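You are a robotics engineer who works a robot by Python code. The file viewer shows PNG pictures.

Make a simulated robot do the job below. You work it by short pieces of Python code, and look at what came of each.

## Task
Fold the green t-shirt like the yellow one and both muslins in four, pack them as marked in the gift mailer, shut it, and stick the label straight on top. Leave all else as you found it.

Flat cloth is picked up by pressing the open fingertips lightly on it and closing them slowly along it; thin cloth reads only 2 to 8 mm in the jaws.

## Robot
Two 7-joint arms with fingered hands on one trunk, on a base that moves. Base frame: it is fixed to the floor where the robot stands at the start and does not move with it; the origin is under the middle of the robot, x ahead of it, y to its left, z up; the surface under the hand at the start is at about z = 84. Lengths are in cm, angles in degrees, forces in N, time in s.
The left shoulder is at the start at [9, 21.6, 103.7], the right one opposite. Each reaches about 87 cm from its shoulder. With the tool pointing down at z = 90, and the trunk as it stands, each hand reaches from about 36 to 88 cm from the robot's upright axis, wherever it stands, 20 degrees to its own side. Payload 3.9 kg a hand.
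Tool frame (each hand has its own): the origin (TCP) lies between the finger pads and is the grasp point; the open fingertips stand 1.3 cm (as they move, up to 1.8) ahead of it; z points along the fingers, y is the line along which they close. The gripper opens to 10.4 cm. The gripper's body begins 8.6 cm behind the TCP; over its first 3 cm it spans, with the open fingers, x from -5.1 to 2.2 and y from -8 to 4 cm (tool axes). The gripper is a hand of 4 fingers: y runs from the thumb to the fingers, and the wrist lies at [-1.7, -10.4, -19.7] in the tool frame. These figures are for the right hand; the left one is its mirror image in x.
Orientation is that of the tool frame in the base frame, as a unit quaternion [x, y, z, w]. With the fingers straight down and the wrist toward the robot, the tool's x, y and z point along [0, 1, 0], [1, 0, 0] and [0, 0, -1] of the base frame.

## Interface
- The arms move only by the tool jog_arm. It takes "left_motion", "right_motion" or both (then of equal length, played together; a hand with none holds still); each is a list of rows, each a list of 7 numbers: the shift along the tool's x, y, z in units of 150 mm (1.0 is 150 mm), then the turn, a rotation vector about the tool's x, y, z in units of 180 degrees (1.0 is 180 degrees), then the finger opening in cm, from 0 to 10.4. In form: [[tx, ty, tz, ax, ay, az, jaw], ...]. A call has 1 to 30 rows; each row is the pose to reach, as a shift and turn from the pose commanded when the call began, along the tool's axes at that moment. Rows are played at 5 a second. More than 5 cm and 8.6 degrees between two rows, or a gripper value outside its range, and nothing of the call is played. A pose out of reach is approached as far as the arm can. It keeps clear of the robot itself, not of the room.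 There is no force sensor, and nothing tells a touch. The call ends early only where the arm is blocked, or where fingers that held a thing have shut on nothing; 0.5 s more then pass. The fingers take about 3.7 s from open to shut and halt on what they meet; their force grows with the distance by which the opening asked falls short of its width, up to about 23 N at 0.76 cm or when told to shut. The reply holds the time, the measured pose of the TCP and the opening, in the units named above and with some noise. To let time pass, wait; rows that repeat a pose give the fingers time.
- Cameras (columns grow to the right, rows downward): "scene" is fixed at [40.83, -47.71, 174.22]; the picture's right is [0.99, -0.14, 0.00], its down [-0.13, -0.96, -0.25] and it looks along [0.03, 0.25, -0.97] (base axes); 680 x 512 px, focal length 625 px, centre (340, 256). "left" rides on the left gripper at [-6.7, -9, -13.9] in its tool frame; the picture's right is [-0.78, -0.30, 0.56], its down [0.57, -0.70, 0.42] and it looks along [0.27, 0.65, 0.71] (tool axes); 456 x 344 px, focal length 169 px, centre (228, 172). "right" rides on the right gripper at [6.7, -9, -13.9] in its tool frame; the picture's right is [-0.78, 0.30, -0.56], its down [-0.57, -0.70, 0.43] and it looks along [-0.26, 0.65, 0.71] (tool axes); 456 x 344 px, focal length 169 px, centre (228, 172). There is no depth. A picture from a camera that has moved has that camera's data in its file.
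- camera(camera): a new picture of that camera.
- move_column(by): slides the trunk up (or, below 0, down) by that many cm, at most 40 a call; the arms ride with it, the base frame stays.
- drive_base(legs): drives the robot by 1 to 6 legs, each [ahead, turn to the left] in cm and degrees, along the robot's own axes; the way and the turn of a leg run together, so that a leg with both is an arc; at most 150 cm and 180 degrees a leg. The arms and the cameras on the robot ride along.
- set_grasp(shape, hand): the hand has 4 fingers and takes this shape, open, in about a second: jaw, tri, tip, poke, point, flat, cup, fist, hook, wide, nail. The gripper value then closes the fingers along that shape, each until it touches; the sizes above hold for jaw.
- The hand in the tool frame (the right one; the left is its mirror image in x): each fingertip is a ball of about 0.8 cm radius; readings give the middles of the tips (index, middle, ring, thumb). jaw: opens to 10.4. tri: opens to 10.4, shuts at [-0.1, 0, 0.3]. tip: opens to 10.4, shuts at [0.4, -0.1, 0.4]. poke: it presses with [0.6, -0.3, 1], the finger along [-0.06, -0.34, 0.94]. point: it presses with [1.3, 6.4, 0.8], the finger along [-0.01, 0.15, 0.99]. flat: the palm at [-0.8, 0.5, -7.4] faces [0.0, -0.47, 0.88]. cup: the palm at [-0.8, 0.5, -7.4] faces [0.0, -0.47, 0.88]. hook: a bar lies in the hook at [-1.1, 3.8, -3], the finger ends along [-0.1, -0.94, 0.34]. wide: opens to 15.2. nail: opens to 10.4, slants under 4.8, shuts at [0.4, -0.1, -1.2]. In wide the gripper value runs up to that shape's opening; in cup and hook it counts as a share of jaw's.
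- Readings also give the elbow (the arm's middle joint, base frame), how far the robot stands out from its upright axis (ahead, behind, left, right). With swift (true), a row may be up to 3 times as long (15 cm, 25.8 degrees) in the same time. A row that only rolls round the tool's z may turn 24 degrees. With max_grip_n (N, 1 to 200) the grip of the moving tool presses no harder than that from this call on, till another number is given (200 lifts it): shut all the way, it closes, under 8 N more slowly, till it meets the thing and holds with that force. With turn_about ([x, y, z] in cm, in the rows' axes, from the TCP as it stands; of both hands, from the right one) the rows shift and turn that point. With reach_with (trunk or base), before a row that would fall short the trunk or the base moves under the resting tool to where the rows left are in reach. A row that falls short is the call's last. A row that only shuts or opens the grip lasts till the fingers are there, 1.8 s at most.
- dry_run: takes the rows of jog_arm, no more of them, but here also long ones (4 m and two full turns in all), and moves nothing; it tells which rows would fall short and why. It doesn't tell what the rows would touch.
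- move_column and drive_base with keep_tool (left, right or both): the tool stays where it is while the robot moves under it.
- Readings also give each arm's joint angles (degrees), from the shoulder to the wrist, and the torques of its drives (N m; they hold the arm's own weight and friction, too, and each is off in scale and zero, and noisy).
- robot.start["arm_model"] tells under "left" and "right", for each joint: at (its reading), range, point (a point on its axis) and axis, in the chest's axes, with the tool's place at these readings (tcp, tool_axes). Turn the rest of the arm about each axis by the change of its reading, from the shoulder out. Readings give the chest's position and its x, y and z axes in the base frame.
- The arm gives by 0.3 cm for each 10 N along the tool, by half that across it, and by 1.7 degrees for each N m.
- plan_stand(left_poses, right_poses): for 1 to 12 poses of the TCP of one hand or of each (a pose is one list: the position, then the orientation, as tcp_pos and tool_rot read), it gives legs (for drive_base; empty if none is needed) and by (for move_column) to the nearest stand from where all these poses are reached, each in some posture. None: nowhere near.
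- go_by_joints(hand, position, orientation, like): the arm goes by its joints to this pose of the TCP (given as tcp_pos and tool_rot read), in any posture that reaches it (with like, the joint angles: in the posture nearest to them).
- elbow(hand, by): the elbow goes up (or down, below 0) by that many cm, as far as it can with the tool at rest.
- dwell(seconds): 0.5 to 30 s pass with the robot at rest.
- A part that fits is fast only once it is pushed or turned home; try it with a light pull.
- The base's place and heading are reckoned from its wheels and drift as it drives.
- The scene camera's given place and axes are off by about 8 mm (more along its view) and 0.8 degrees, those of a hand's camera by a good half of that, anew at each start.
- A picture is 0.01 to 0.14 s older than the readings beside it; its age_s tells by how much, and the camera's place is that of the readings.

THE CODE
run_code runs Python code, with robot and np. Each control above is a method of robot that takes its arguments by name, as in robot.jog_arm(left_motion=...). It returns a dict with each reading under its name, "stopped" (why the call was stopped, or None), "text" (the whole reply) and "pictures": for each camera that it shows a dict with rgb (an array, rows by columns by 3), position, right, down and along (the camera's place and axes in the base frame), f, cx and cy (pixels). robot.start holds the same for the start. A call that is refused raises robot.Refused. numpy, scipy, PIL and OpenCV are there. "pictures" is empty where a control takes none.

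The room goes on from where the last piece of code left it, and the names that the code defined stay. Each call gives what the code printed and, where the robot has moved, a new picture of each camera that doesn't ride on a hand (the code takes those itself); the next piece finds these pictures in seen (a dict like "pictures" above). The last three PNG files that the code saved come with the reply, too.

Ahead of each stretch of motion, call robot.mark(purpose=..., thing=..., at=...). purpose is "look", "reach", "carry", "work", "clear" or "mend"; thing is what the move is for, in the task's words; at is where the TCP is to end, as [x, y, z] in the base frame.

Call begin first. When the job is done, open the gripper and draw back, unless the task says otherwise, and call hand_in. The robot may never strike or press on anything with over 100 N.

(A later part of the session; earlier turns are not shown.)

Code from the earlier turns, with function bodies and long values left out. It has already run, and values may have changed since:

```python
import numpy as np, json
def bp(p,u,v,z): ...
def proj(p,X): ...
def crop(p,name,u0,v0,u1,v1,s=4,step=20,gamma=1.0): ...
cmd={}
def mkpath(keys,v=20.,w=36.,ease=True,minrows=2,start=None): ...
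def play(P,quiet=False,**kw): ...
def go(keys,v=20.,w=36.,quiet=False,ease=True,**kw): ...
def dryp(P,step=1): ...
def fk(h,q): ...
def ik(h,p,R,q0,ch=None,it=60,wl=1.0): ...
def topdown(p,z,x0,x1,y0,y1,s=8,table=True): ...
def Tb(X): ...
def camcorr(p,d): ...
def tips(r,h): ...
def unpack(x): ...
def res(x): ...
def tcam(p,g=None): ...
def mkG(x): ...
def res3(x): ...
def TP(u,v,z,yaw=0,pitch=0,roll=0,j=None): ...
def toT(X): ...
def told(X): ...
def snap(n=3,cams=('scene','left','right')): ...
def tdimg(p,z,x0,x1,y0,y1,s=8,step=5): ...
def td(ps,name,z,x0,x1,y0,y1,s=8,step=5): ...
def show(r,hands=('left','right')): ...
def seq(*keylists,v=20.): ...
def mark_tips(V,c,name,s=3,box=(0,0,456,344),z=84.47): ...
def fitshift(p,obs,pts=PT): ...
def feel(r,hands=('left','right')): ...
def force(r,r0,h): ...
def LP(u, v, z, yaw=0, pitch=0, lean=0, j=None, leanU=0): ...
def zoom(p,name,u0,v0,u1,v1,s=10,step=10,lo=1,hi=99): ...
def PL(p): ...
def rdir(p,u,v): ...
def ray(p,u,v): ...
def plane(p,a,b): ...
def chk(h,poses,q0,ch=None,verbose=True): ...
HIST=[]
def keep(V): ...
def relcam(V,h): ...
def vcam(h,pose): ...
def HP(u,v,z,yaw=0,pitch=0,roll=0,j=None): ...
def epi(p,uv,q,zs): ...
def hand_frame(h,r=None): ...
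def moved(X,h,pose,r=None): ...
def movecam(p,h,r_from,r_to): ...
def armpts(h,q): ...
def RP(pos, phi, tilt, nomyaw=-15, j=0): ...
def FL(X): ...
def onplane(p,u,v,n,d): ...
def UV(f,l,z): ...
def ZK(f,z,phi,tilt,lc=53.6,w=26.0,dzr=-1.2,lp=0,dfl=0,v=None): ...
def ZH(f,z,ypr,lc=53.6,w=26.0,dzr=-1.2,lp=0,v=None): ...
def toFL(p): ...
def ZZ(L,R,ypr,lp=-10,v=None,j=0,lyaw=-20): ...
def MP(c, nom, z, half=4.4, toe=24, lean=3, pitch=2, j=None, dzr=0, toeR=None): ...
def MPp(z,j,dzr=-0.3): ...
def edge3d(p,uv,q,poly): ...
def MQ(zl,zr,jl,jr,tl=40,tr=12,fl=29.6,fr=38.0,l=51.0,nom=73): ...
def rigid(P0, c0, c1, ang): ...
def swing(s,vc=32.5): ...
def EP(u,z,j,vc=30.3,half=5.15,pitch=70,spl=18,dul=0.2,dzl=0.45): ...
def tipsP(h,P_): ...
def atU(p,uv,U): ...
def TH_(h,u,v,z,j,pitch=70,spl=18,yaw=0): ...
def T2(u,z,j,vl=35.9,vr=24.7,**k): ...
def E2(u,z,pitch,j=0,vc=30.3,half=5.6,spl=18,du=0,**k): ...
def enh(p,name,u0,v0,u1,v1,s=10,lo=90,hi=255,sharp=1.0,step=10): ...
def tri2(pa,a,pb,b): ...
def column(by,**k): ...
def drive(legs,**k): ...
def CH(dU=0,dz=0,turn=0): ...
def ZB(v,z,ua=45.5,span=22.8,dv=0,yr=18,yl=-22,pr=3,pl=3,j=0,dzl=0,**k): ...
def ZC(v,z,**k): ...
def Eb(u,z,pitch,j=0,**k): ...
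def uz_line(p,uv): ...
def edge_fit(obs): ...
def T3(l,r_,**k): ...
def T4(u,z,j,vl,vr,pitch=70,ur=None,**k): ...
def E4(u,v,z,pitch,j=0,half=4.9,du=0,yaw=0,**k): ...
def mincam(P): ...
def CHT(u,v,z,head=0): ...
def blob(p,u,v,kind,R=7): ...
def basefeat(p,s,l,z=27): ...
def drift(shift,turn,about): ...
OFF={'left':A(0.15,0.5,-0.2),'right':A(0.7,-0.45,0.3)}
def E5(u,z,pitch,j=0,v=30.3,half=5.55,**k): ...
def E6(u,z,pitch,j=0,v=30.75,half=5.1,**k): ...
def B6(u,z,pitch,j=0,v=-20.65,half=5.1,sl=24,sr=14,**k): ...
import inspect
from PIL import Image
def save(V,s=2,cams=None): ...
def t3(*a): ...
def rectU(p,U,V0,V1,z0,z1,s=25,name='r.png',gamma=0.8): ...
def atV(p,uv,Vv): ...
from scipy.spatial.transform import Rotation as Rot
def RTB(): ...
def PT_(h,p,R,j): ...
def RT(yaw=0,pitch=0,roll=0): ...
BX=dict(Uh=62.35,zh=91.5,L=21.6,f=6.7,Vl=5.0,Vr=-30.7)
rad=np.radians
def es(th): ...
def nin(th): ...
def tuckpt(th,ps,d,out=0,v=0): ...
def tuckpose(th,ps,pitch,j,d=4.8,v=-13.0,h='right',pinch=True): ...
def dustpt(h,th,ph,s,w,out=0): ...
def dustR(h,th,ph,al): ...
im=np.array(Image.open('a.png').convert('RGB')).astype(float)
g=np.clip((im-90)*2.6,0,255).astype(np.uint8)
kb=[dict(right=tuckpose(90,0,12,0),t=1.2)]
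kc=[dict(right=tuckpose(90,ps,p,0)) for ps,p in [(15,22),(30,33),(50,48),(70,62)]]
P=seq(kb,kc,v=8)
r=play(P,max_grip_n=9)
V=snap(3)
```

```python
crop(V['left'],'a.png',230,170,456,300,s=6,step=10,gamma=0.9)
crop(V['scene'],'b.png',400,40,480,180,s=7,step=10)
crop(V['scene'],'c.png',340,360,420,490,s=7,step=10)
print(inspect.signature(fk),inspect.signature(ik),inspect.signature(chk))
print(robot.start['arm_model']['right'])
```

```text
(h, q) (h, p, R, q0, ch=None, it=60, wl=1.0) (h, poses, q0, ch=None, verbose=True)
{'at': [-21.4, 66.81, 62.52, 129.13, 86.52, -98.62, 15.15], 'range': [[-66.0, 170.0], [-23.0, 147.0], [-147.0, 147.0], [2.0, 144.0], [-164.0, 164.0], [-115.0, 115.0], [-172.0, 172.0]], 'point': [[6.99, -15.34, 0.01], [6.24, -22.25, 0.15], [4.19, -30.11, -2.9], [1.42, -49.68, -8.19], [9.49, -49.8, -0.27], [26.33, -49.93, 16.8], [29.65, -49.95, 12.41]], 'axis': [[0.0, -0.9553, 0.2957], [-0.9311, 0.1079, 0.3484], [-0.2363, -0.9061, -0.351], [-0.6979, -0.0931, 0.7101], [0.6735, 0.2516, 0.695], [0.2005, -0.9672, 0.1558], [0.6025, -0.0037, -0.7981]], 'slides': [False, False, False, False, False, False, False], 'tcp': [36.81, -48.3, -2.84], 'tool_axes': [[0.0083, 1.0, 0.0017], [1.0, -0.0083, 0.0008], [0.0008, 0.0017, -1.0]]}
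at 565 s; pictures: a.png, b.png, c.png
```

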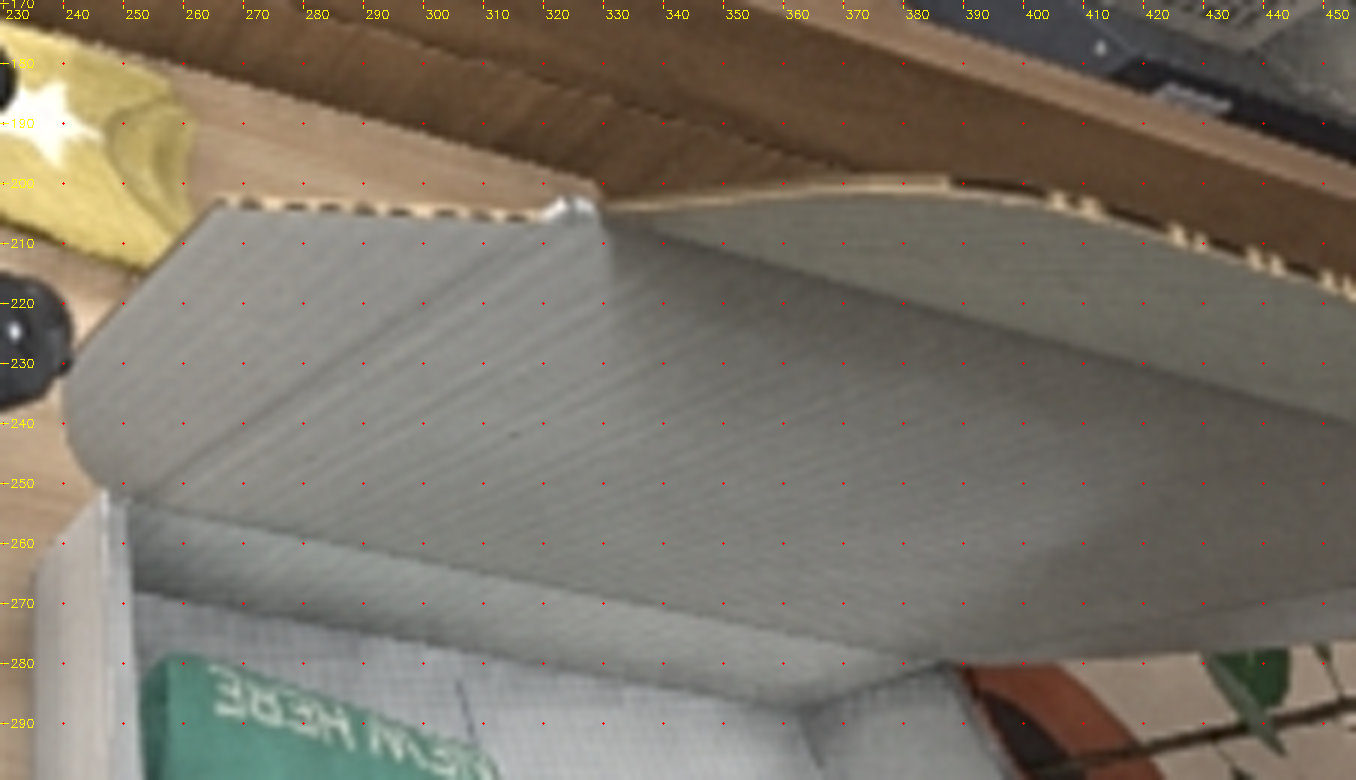

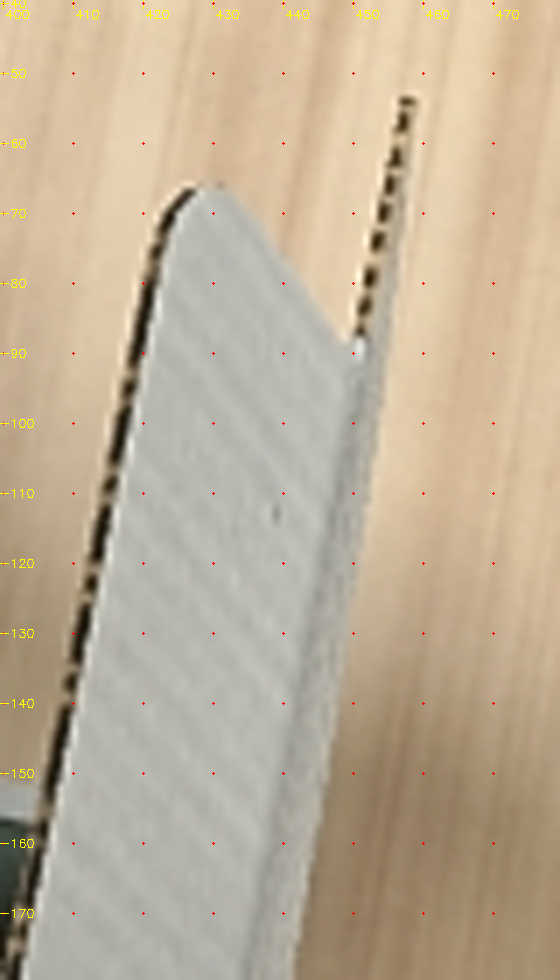

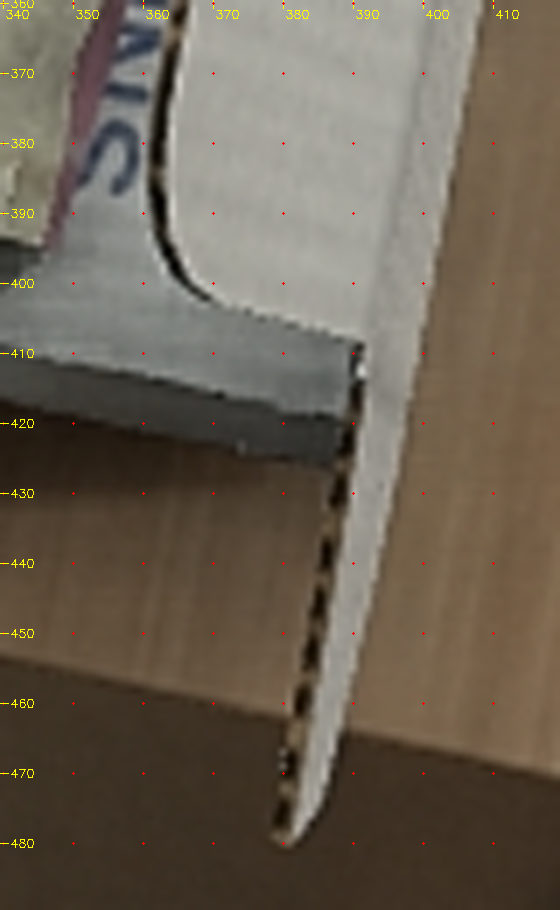

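```python
sc=V['scene']
print('crease R',np.round(bp(sc,390.5,411,112.9),2),'crease L',np.round(bp(sc,450.5,89,112.9),2))
for z in (116,117,118,119): print(z,np.round(bp(sc,364.3,365,z),2),np.round(bp(sc,412,120,z),2))
def frames(h,q):
    M=robot.start['arm_model'][h]
    R=Rot.identity(); t=np.zeros(3); out=[]
    for i in range(7):
        a=R.apply(M['axis'][i]); p=R.apply(M['point'][i])+t
        Ri=Rot.from_rotvec(a/np.linalg.norm(a)*rad(q[i]-M['at'][i]))
        t=Ri.apply(t-p)+p; R=Ri*R
        out.append((a,p,R,t.copy()))
    tcp=R.apply(M['tcp'])+t
    return out,tcp
def greg(h,q):
    F,tcp=frames(h,q); g=np.array([0,0,-1.]); Y=np.zeros((7,28))
    for k in range(7):
        ak,pk,Rk,tk=F[k]
        for i in range(k+1):
            a,p=F[i][0],F[i][1]
            Y[i,4*k]=a@np.cross((pk-p)/100,g)
            for m in range(3): Y[i,4*k+1+m]=a@np.cross(Rk.apply(np.eye(3)[m]),g)
    return Y
GM={}
for h in ('left','right'):
    S_=[H_['scene']['state'] for H_ in HIST[:88]]
    Q=np.array([s[h+'_joint angles'] for s in S_]); T=np.array([s[h+'_joint torques'] for s in S_])
    Ys=np.array([greg(h,q) for q in Q]); Ys=np.concatenate([Ys,np.tile(np.eye(7),(len(Q),1,1))],2)
    w=np.ones(len(Q))
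    for it in range(8):
        Aa=(Ys*w[:,None,None]).reshape(-1,35); b=(T*w[:,None]).ravel()
        x=np.linalg.lstsq(np.vstack([Aa,0.01*np.eye(35)]),np.r_[b,np.zeros(35)],rcond=None)[0]
        res=T-Ys@x; n=np.linalg.norm(res,axis=1); w=1/np.maximum(1,n/1.2)
    GM[h]=x; print(h,np.round(np.median(np.abs(res),0),2))
def wrench(r,h):
    q=r[h+'_joint angles']; Y=np.concatenate([greg(h,q),np.eye(7)],1); d=np.array(r[h+'_joint torques'])-Y@GM[h]
    F,tcp=frames(h,q); J=np.array([np.cross(a,(tcp-p)/100) for a,p,_,_ in F])
    f=np.linalg.lstsq(J,d,rcond=None)[0]
    return np.round(-f,1),np.round(d,2),np.round(d-J@f,2)
print(wrench(r,'right')); print(wrench(r,'left')); print(wrench(HIST[87]['scene']['state'],'right'))
print(GM['right'][::4][:7])
```

```text
crease R [ 59.52 -30.8  112.9 ] crease L [ 60.11   4.31 112.9 ]
116 [ 56.17 -27.28 116.  ] [ 56.46  -1.84 116.  ]
117 [ 56.14 -27.37 117.  ] [ 56.42  -2.37 117.  ]
118 [ 56.11 -27.46 118.  ] [ 56.39  -2.89 118.  ]
119 [ 56.08 -27.55 119.  ] [ 56.35  -3.42 119.  ]
Traceback (most recent call last):
  File "code231", line 25, in <module>
    S_=[H_['scene']['state'] for H_ in HIST[:88]]
        ~~^^^^^^^^^
KeyError: 'scene'
at 565 s; pictures: none, as the robot has not moved
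```

```python
GM={}
for h in ('left','right'):
    S_=[]
    for H_ in HIST[:88]:
        for c in H_.values():
            if isinstance(c,dict) and 'state' in c and h+'_joint torques' in c['state']: S_.append(c['state']); break
    Q=np.array([s[h+'_joint angles'] for s in S_]); T=np.array([s[h+'_joint torques'] for s in S_])
    Ys=np.array([greg(h,q) for q in Q]); Ys=np.concatenate([Ys,np.tile(np.eye(7),(len(Q),1,1))],2)
    w=np.ones(len(Q))
    for it in range(8):
        Aa=(Ys*w[:,None,None]).reshape(-1,35); b=(T*w[:,None]).ravel()
        x=np.linalg.lstsq(np.vstack([Aa,0.01*np.eye(35)]),np.r_[b,np.zeros(35)],rcond=None)[0]
        res=T-Ys@x; n=np.linalg.norm(res,axis=1); w=1/np.maximum(1,n/1.2)
    GM[h]=x; print(h,len(Q),np.round(np.median(np.abs(res),0),2))
def wrench(r,h):
    q=r[h+'_joint angles']; Y=np.concatenate([greg(h,q),np.eye(7)],1); d=np.array(r[h+'_joint torques'])-Y@GM[h]
    F,tcp=frames(h,q); J=np.array([np.cross(a,(tcp-p)/100) for a,p,_,_ in F])
    f=np.linalg.lstsq(J,d,rcond=None)[0]
    return np.round(-f,1),np.round(d,2),np.round(d-J@f,2)
print(wrench(r,'right')); print(wrench(r,'left')); print(wrench(HIST[87]['scene']['state'],'right'))
```

```text
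left 88 [0.31 0.33 0.26 0.28 0.07 0.08 0.04]
right 88 [0.27 0.35 0.15 0.18 0.05 0.07 0.03]
(array([-4.1, -1.3, 22.2]), array([-10.82,  -0.3 ,  -9.53,  -3.7 ,   4.33,   1.66,  -0.21]), array([ 0.16, -0.19, -0.22, -0.19, -0.02, -0.43,  0.13]))
(array([-0.3, -0.9,  0.4]), array([-0.66,  0.26,  0.23, -0.69, -0.13, -0.01,  0.05]), array([-0.4 , -0.13,  0.39, -0.12, -0.18,  0.22,  0.06]))
(array([ 1.6,  1. , -0.6]), array([-0.17,  0.34,  0.17,  0.33, -0.04, -0.02,  0.05]), array([-0.18,  0.1 ,  0.13,  0.13, -0.08,  0.21,  0.09]))
at 565 s; pictures: none, as the robot has not moved
```

```python
kc=[dict(right=tuckpose(90,ps,p,0,d=4.6),t=t) for ps,p,t in [(76,70,0.8),(88,80,0.6),(100,88,0.6)]]
P=mkpath(kc,v=6); print(dryp(P)[:30])
robot.mark(purpose='work',thing="gift mailer's tuck flap",at=[float(x) for x in np.round(kc[-1]['right'][0],1)])
r=play(P,max_grip_n=200)
print(wrench(r,'right'), r['right_fingertips'])
V=snap(3); keep(V); save(V)
```

```text
every row is in reach
right fi
right tcp [ 56.53 -12.34 112.29] err [-0.24  0.21  0.48] rot [-0.7  0.3 -0.3] gap 0.34 elbow [ 27. -42. 119.] q [54.9, 29.3, -94.8, 75.8, -66.2, -94.2, 130.4]
t 567.6 stopped None chest [ -5.83 -12.39 133.19]
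(array([-1.3,  1.8, 10. ]), array([-5.44,  1.05, -3.22, -1.66,  1.74,  0.95, -0.12]), array([-0.08, -0.17,  0.11, -0.06,  0.19, -0.19,  0.1 ])) [[0.8, 1.21, 0.39], [-1.12, 1.22, 0.48], [-3.11, 1.34, 0.15], [0.05, -0.05, 0.04]]
at 568 s; pictures: scene, scene.png, left.png, right.png
```

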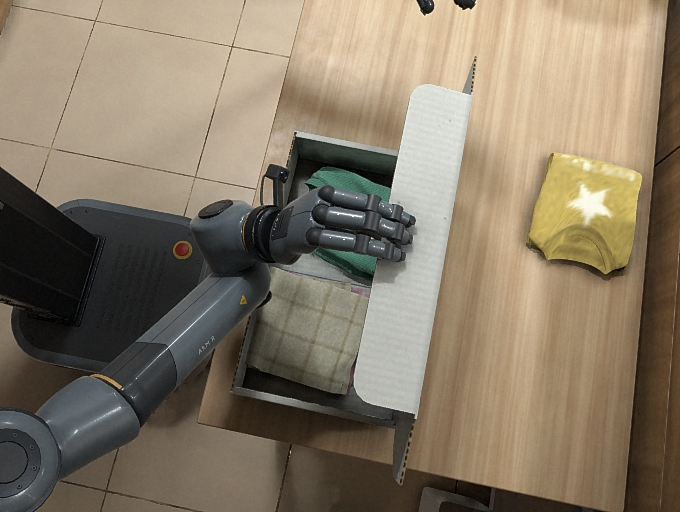

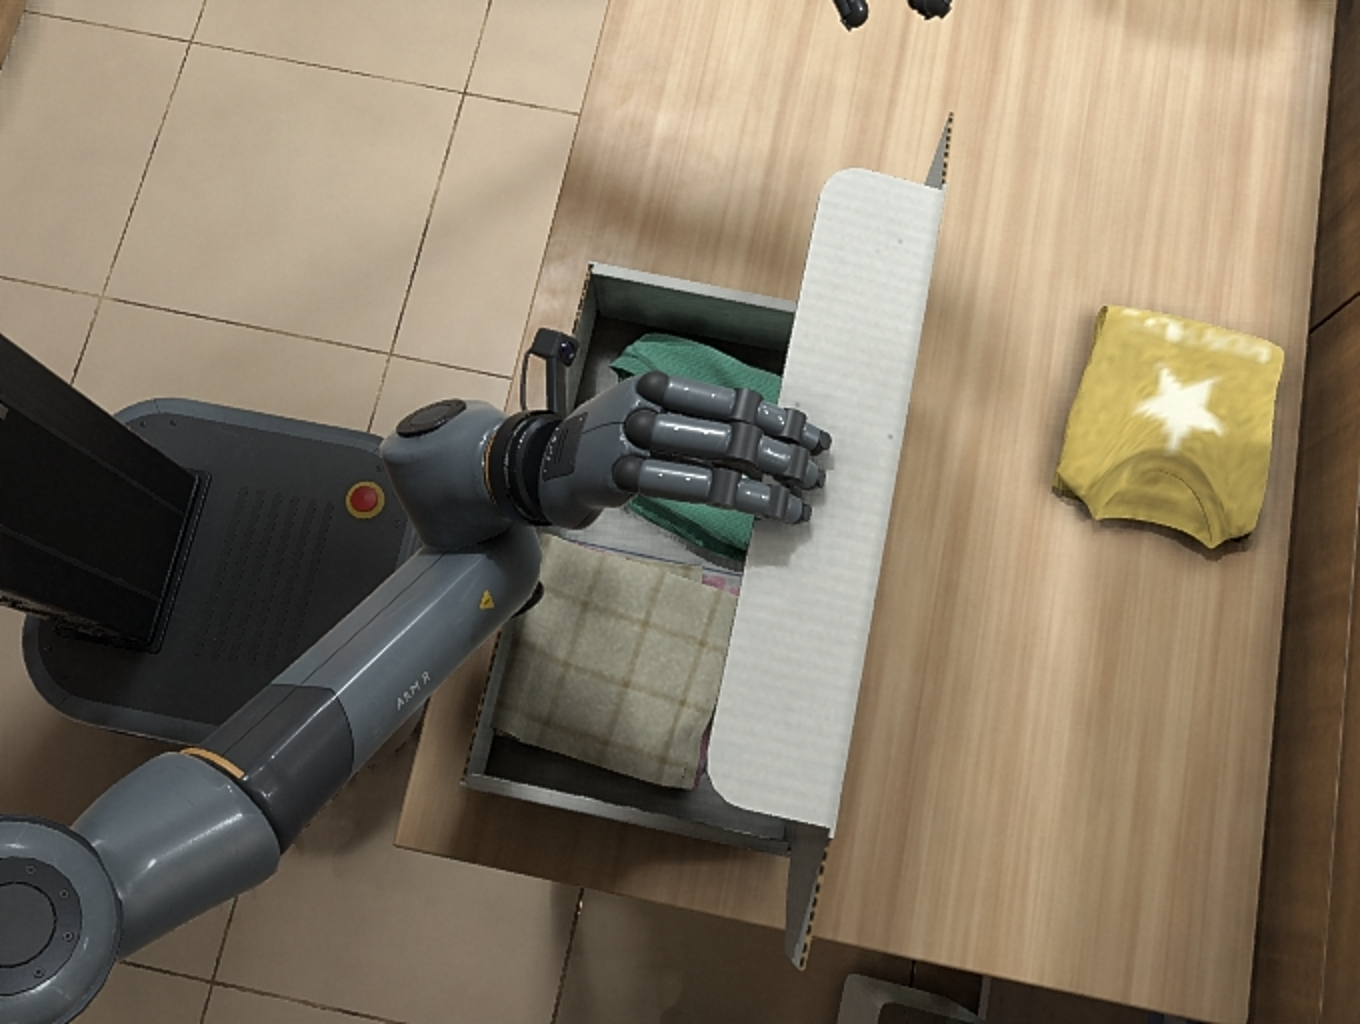

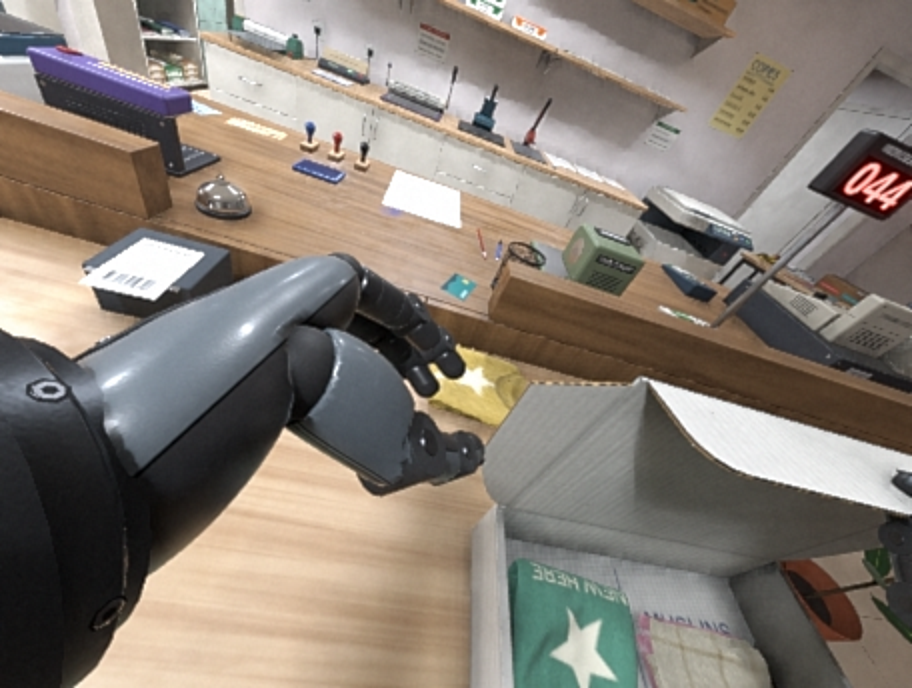

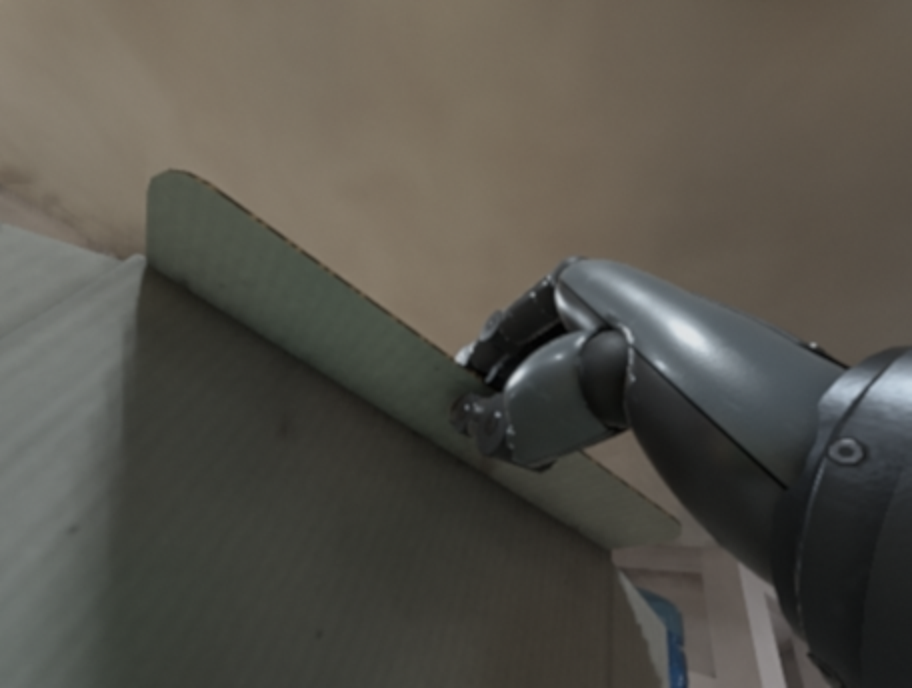

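```python
kc=[dict(right=tuckpose(90,116,91,0,d=4.6),t=0.8)]
Rpre=PT_('right',[57,-42.7,111],dustR('right',90,20,35),3)
kd=[dict(right=PT_('right',[57.1,-13,111.9],RT(0,86,0),3.0),t=1.0),
    dict(right=PT_('right',[55,-13,113],RT(0,80,0),3.6),t=0.4),
    dict(right=PT_('right',[50.5,-16,114.5],RT(0,68,3),3.6),t=0.6),
    dict(right=PT_('right',[49,-31,113],RT(5,35,25),3.2)),
    dict(right=PT_('right',[52,-40,112],dustR('right',90,28,42),3)),
    dict(right=Rpre)]
print(np.round(toT(cmd['right'][0]),2),np.round(toT(kc[0]['right'][0]),2))
P=seq(kc,kd,v=16); print(len(P['right']) if isinstance(P,dict) else len(P), dryp(P)[:30])
robot.mark(purpose='work',thing="gift mailer's tuck flap",at=[float(x) for x in np.round(kc[-1]['right'][0],1)])
r=go(kc,v=6)
print(wrench(r,'right'))
V1=snap(2,('scene','left','right'))
robot.mark(purpose='clear',thing="gift mailer's tuck flap",at=[float(x) for x in np.round(kd[-1]['right'][0],1)])
r=go(kd,v=18,w=40)
V=snap(3); keep(V); save(V)
```

```text
[ 56.77 -12.55 111.81] [ 57.17 -12.55 110.58]
38 every row is in reach
left fin
right tcp [ 56.96 -12.34 111.07] err [-0.2   0.21  0.49] rot [-1.   0.2 -0.3] gap 0.34 elbow [ 26. -41. 118.] q [54.1, 26.2, -95.5, 68.9, -68.4, -95.9, 133.8]
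t 569.2 stopped None chest [ -5.82 -12.37 133.19]
(array([-0.9,  0.5,  9.9]), array([-5.34,  0.19, -3.  , -1.13,  1.34,  1.17, -0.12]), array([-0.16, -0.25,  0.23, -0.12,  0.2 , -0.21,  0.03]))
right tcp [ 56.35 -42.25 110.47] err [-0.05  0.   -0.03] rot [ 0.  -0.  -0.1] gap 3.09 elbow [  9. -63. 132.] q [24.1, 87.9, -52.2, 101.9, 4.4, 5.2, 142.9]
t 577.1 stopped None chest [ -5.66 -12.41 133.1 ]
at 577 s; pictures: scene, scene.png, left.png, right.png
```

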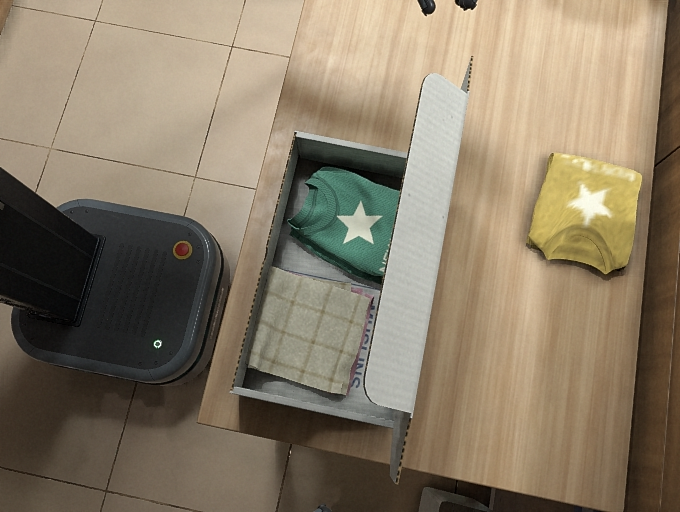

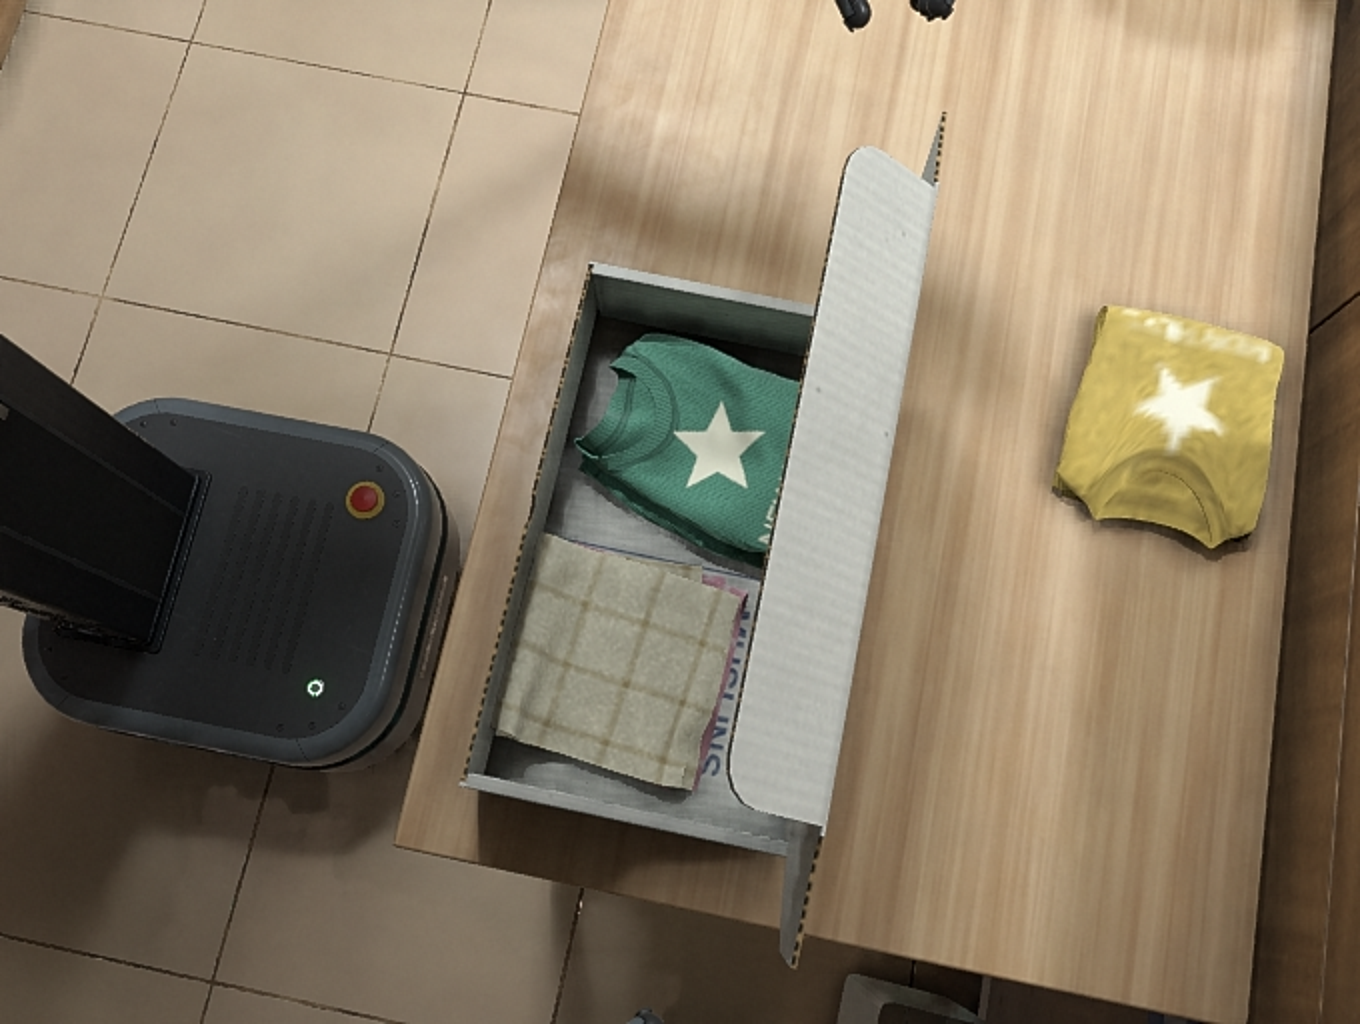

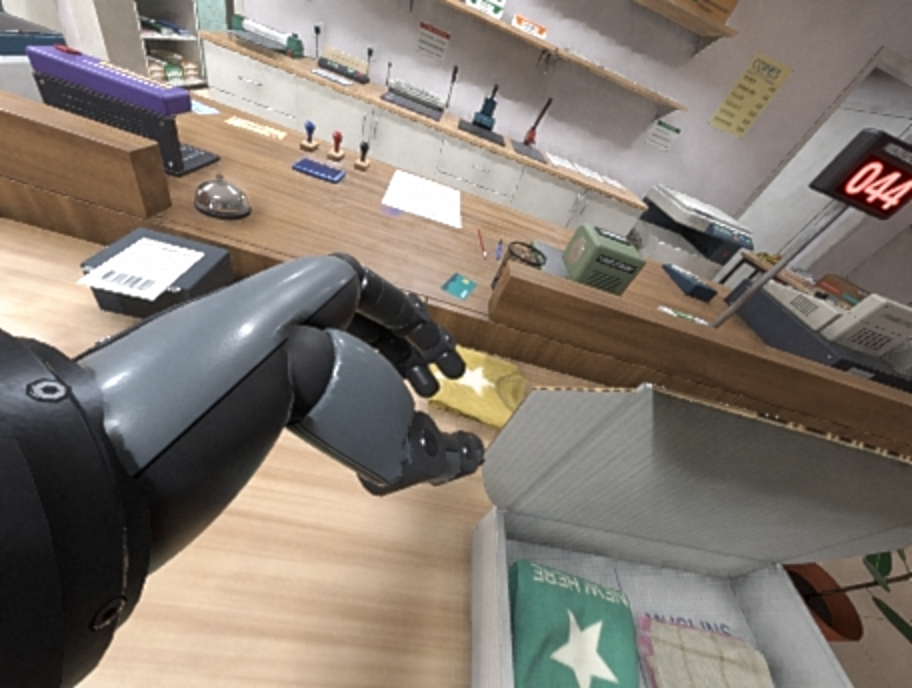

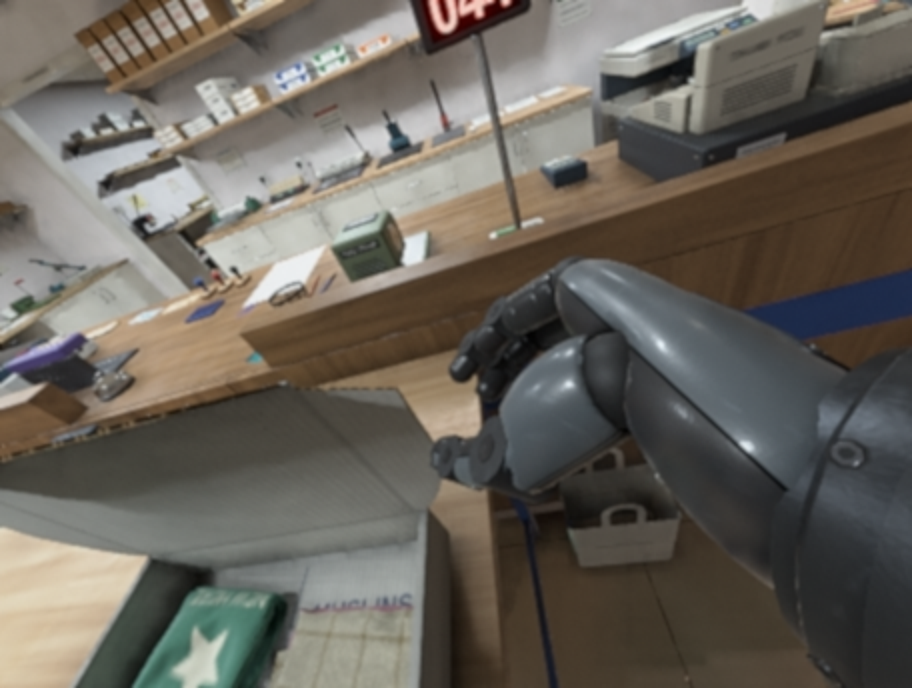

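```python
def lidpts(th,ps,phl=0,phr=0):
    "outline polylines of lid in table frame"
    out=[]
    H0=np.array([BX['Uh'],0,BX['zh']])
    C=lambda v: H0+[0,v,0]+BX['L']*es(th)
    out.append([H0+[0,BX['Vl'],0],C(BX['Vl']),C(BX['Vr']),H0+[0,BX['Vr'],0]])
    out.append([tuckpt(th,ps,d,0,v) for d,v in [(0,4.4),(4.7,4.4),(6.1,3.8),(6.7,2.4),(6.7,-28.2),(6.1,-29.6),(4.7,-30.2),(0,-30.2)]])
    for h,ph in (('left',phl),('right',phr)):
        out.append([dustpt(h,th,ph,s,w) for s,w in [(0.3,0),(1,2),(2.7,3.5),(5.6,5),(9,6.4),(18.4,6.4),(20.8,0)]])
    return out
def overlay(p,lines,name,s=3,box=None,col=(255,0,0)):
    from PIL import ImageDraw
    im=Image.fromarray(np.clip(p['rgb'],0,255).astype(np.uint8)); im=im.resize((im.width*s,im.height*s),Image.BICUBIC); D=ImageDraw.Draw(im)
    for L in lines:
        pts=[]
        for a,b in zip(L[:-1],L[1:]):
            for t in np.linspace(0,1,8):
                X=np.array(a)*(1-t)+np.array(b)*t
                if (X-np.array(p['position']))@np.array(p['along'])>1: pts.append(tuple(np.array(proj(p,X))[:2]*s))
        if len(pts)>1: D.line(pts,fill=col,width=1)
    if box: im=im.crop([b*s for b in box])
    im.save(name)
overlay(V['scene'],lidpts(89,60),'a.png',s=2,box=(200,30,520,500))
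overlay(V1['scene'],lidpts(91,105),'b.png',s=2,box=(200,30,520,500))
overlay(V['left'],lidpts(89,60),'c.png',s=5,box=(220,150,456,344))
```

```text
at 577 s; pictures: a.png, b.png, c.png
```

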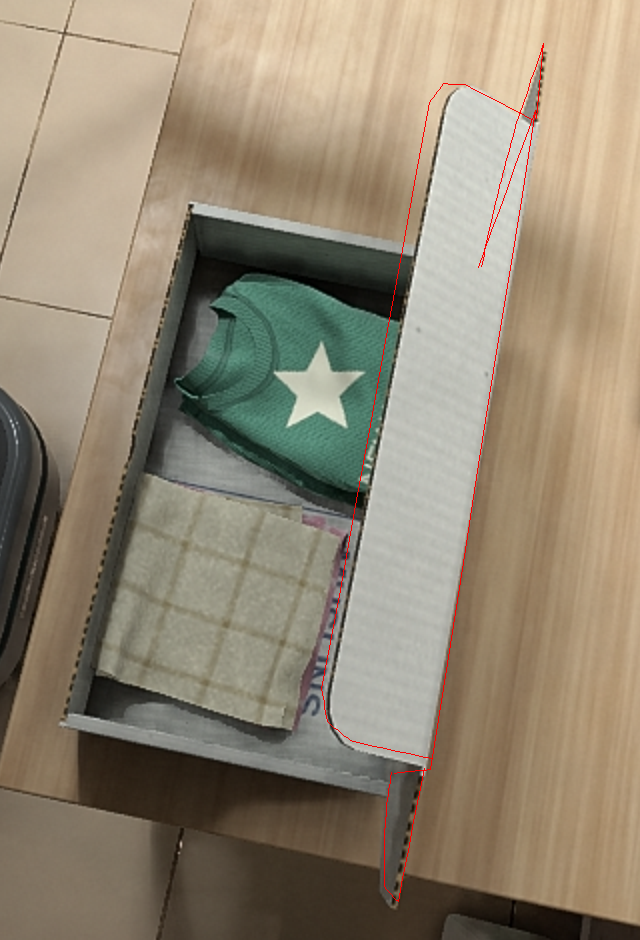

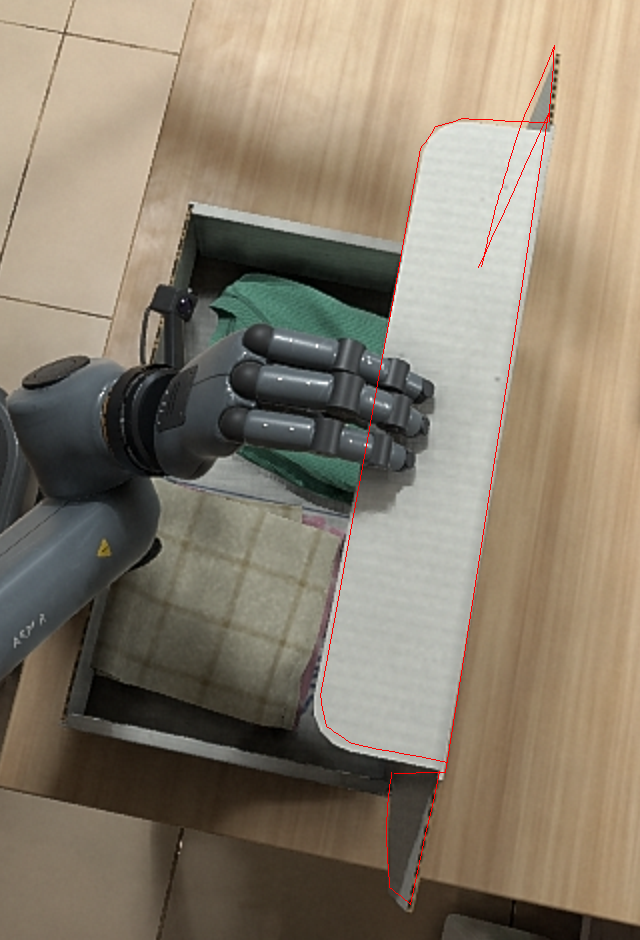

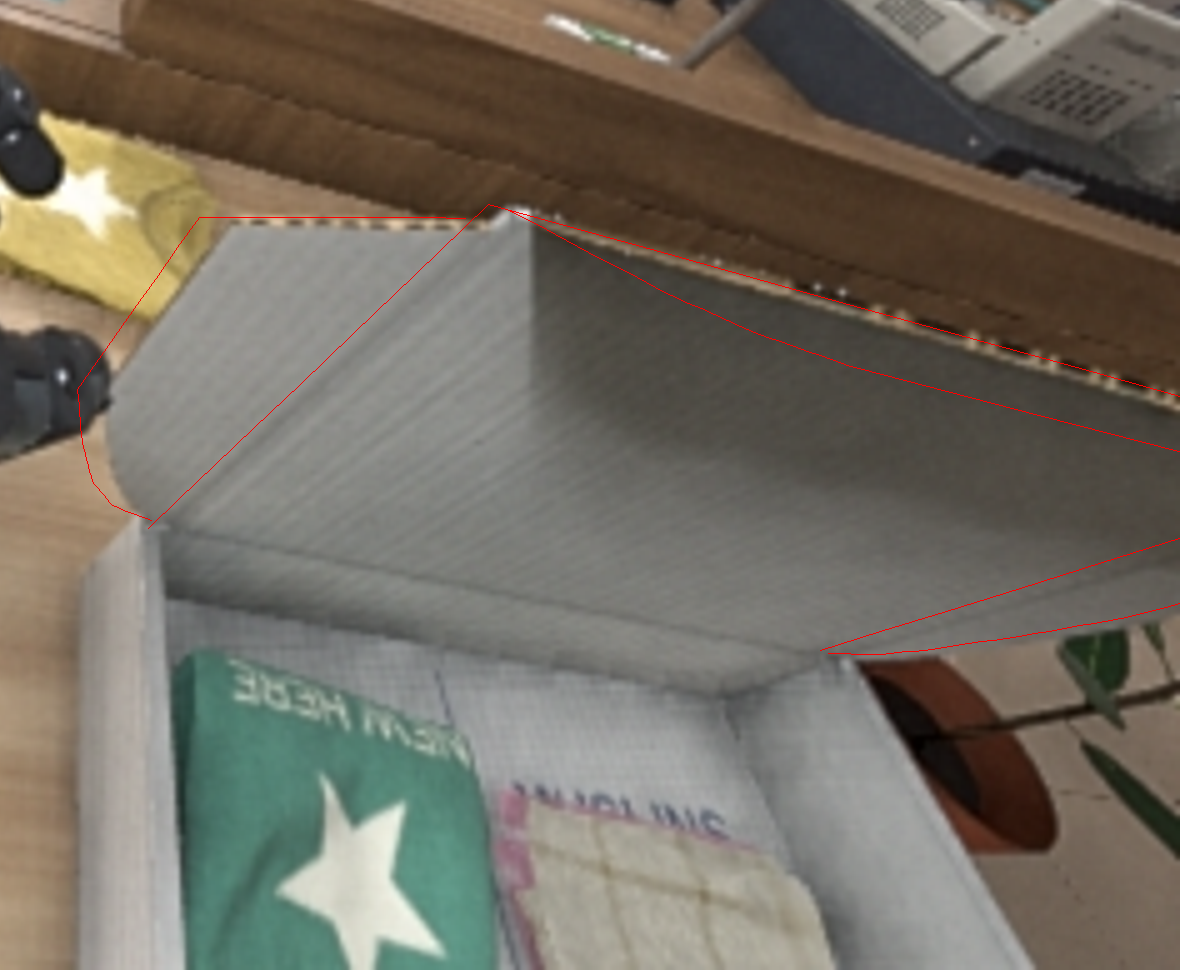

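```python
def tc(p):
    q=dict(p)
    if p['cam'] in OFF: q['position']=np.array(p['position'])+OFF[p['cam']]
    return q
BX['Vl']=4.9; BX['Vr']=-30.85
overlay(tc(V['left']),lidpts(88.7,54),'a.png',s=5,box=(220,150,456,344))
overlay(tc(V['right']),lidpts(88.7,54),'b.png',s=5,box=(0,150,260,344))
AL=47; S0=15.5; W0=3.8
def dpose(h,th,ph,phh,j,s=S0,w=W0,al=AL,out=0):
    R=dustR(h,th,phh,al)
    return PT_(h,dustpt(h,th,ph,s,w,out)-R.apply([0,0,0.35]),R,j)
def D2(th,ph,phh,j,s=S0,w=W0,al=AL,out=0,**k):
    return dict(left=dpose('left',th,ph,phh,j,s,w,al,out),right=dpose('right',th,ph,phh,j,s,w,al,out),**k)
T0=88.7
ka=[D2(T0,0,16,3,s=19.6,w=8.6),D2(T0,0,14,3,t=0.8)]
kb=[D2(T0,0,14,0,t=1.2)]
kc=[D2(T0,ph,phh,0,t=0.5) for ph,phh in [(12,34),(30,54),(52,68),(76,77),(100,83)]]
kd=[D2(th,100,83,0,s=S0-0.3) for th in (78,66,54,42)]
P=seq(ka,kb,kc,kd,v=10)
print(len(P['right']) if isinstance(P,dict) else len(P))
for kk in (seq(ka,kb,kc,v=10),P):
    try: print(dryp(kk)[:300], mincam(kk))
    except Exception as e: print('ERR',e)
for h in ('left','right'):
    print(h); chk(h,[k[h] for k in ka+kc+kd],r[h+'_joint angles'])
```

```text
41
every row is in reach
left fingertips at the last pose, as now bent (base frame): [[58.1, -15.0, 107.8], [56.8, -14.4, 106.4], [55.2, -13.6, 105.2], [55.4, -18.9, 107.2]]
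right fingertips at the last pose, as now bent (base frame): [[44.6, -50.3, 107.0], [43.2, -50.0, 105.6], [41.6, -49.7, 104.4], [ 16.28666587054414
left hand would fall short: row 29, 30 (row 29: joint 7 at its end (1 is at the shoulder); short by 3.1 cm and 11.0 degrees; another posture of the arm reaches the last pose; with reach_with the robot looks for a place from which the rows are in reach)
right hand would fall short: row 29, 30 (row 29 16.28666587054414
left
left [ 62.  13. 112.] e 0.00 [  74.   84. -100.  102.   40.   -5.  113.] elbow [ 17.  35. 138.]
left [ 62.   8. 107.] e 0.00 [ 61.  76. -87.  99.  30.  -9. 117.] elbow [ 18.  34. 133.]
left [ 61.   8. 107.] e 0.00 [ 41.  71. -63. 108.  15. -38. 132.] elbow [ 16.  35. 127.]
left [ 60.   8. 107.] e 0.00 [ 34.  60. -54. 112.   6. -66. 140.] elbow [ 17.  32. 121.]
left [ 59.   7. 107.] e 0.00 [ 32.  48. -52. 110.  -1. -84. 144.] elbow [ 18.  28. 117.]
left [ 58.   5. 107.] e 0.00 [ 33.  39. -51. 107.  -6. -95. 147.] elbow [ 19.  25. 115.]
left [ 58.   4. 107.] e 0.00 [  34.   31.  -51.  102.  -10. -102.  148.] elbow [ 20.  21. 113.]
left [ 55.   4. 106.] e 0.00 [ 23.  29. -50. 105. -27. -95. 154.] elbow [ 15.  21. 110.]
left [ 52.   4. 104.] e 0.01 [ 10.  24. -47. 102. -50. -84. 161.] elbow [  9.  20. 107.]
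left [ 50.   4. 102.] e 0.97 [-11.   2. -28.  93. -90. -57. 171.] elbow [ -2.   9. 104.]
left [48.  4. 99.] e 9.37 [ -4.  16. -40.  84. -90. -72. 171.] elbow [  1.  16. 105.]
right
right [ 61. -39. 111.] e 0.00 [  73.   85. -102.   97.    6.    2.  146.] elbow [ 16. -60. 138.]
right [ 61. -34. 107.] e 0.01 [ 63.  78. -93.  95.   3.  -2. 145.] elbow [ 18. -59. 134.]
right [ 60. -34. 107.] e 0.00 [ 54.  78. -82. 108.   6. -32. 149.] elbow [ 17. -60. 132.]
right [ 59. -34. 107.] e 0.00 [ 46.  70. -72. 114.   7. -61. 154.] elbow [ 18. -59. 128.]
right [ 58. -33. 107.] e 0.00 [ 41.  60. -66. 114.   6. -82. 157.] elbow [ 19. -56. 123.]
right [ 57. -31. 107.] e 0.02 [ 40.  50. -63. 112.   4. -94. 159.] elbow [ 20. -53. 120.]
right [ 57. -30. 107.] e 0.00 [  41.   43.  -61.  107.    2. -102.  160.] elbow [ 22. -50. 118.]
right [ 54. -30. 105.] e 0.00 [ 28.  40. -59. 109. -19. -98. 163.] elbow [ 17. -50. 113.]
right [ 52. -30. 104.] e 0.00 [ 14.  33. -54. 105. -43. -89. 168.] elbow [ 10. -48. 109.]
right [ 49. -30. 101.] e 1.52 [-13.   3. -27.  95. -90. -56. 171.] elbow [ -3. -35. 104.]
right [ 47. -30.  98.] e 9.98 [ -6.  18. -40.  85. -90. -72. 171.] elbow [  1. -42. 105.]
at 577 s; pictures: scene, a.png, b.png
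```

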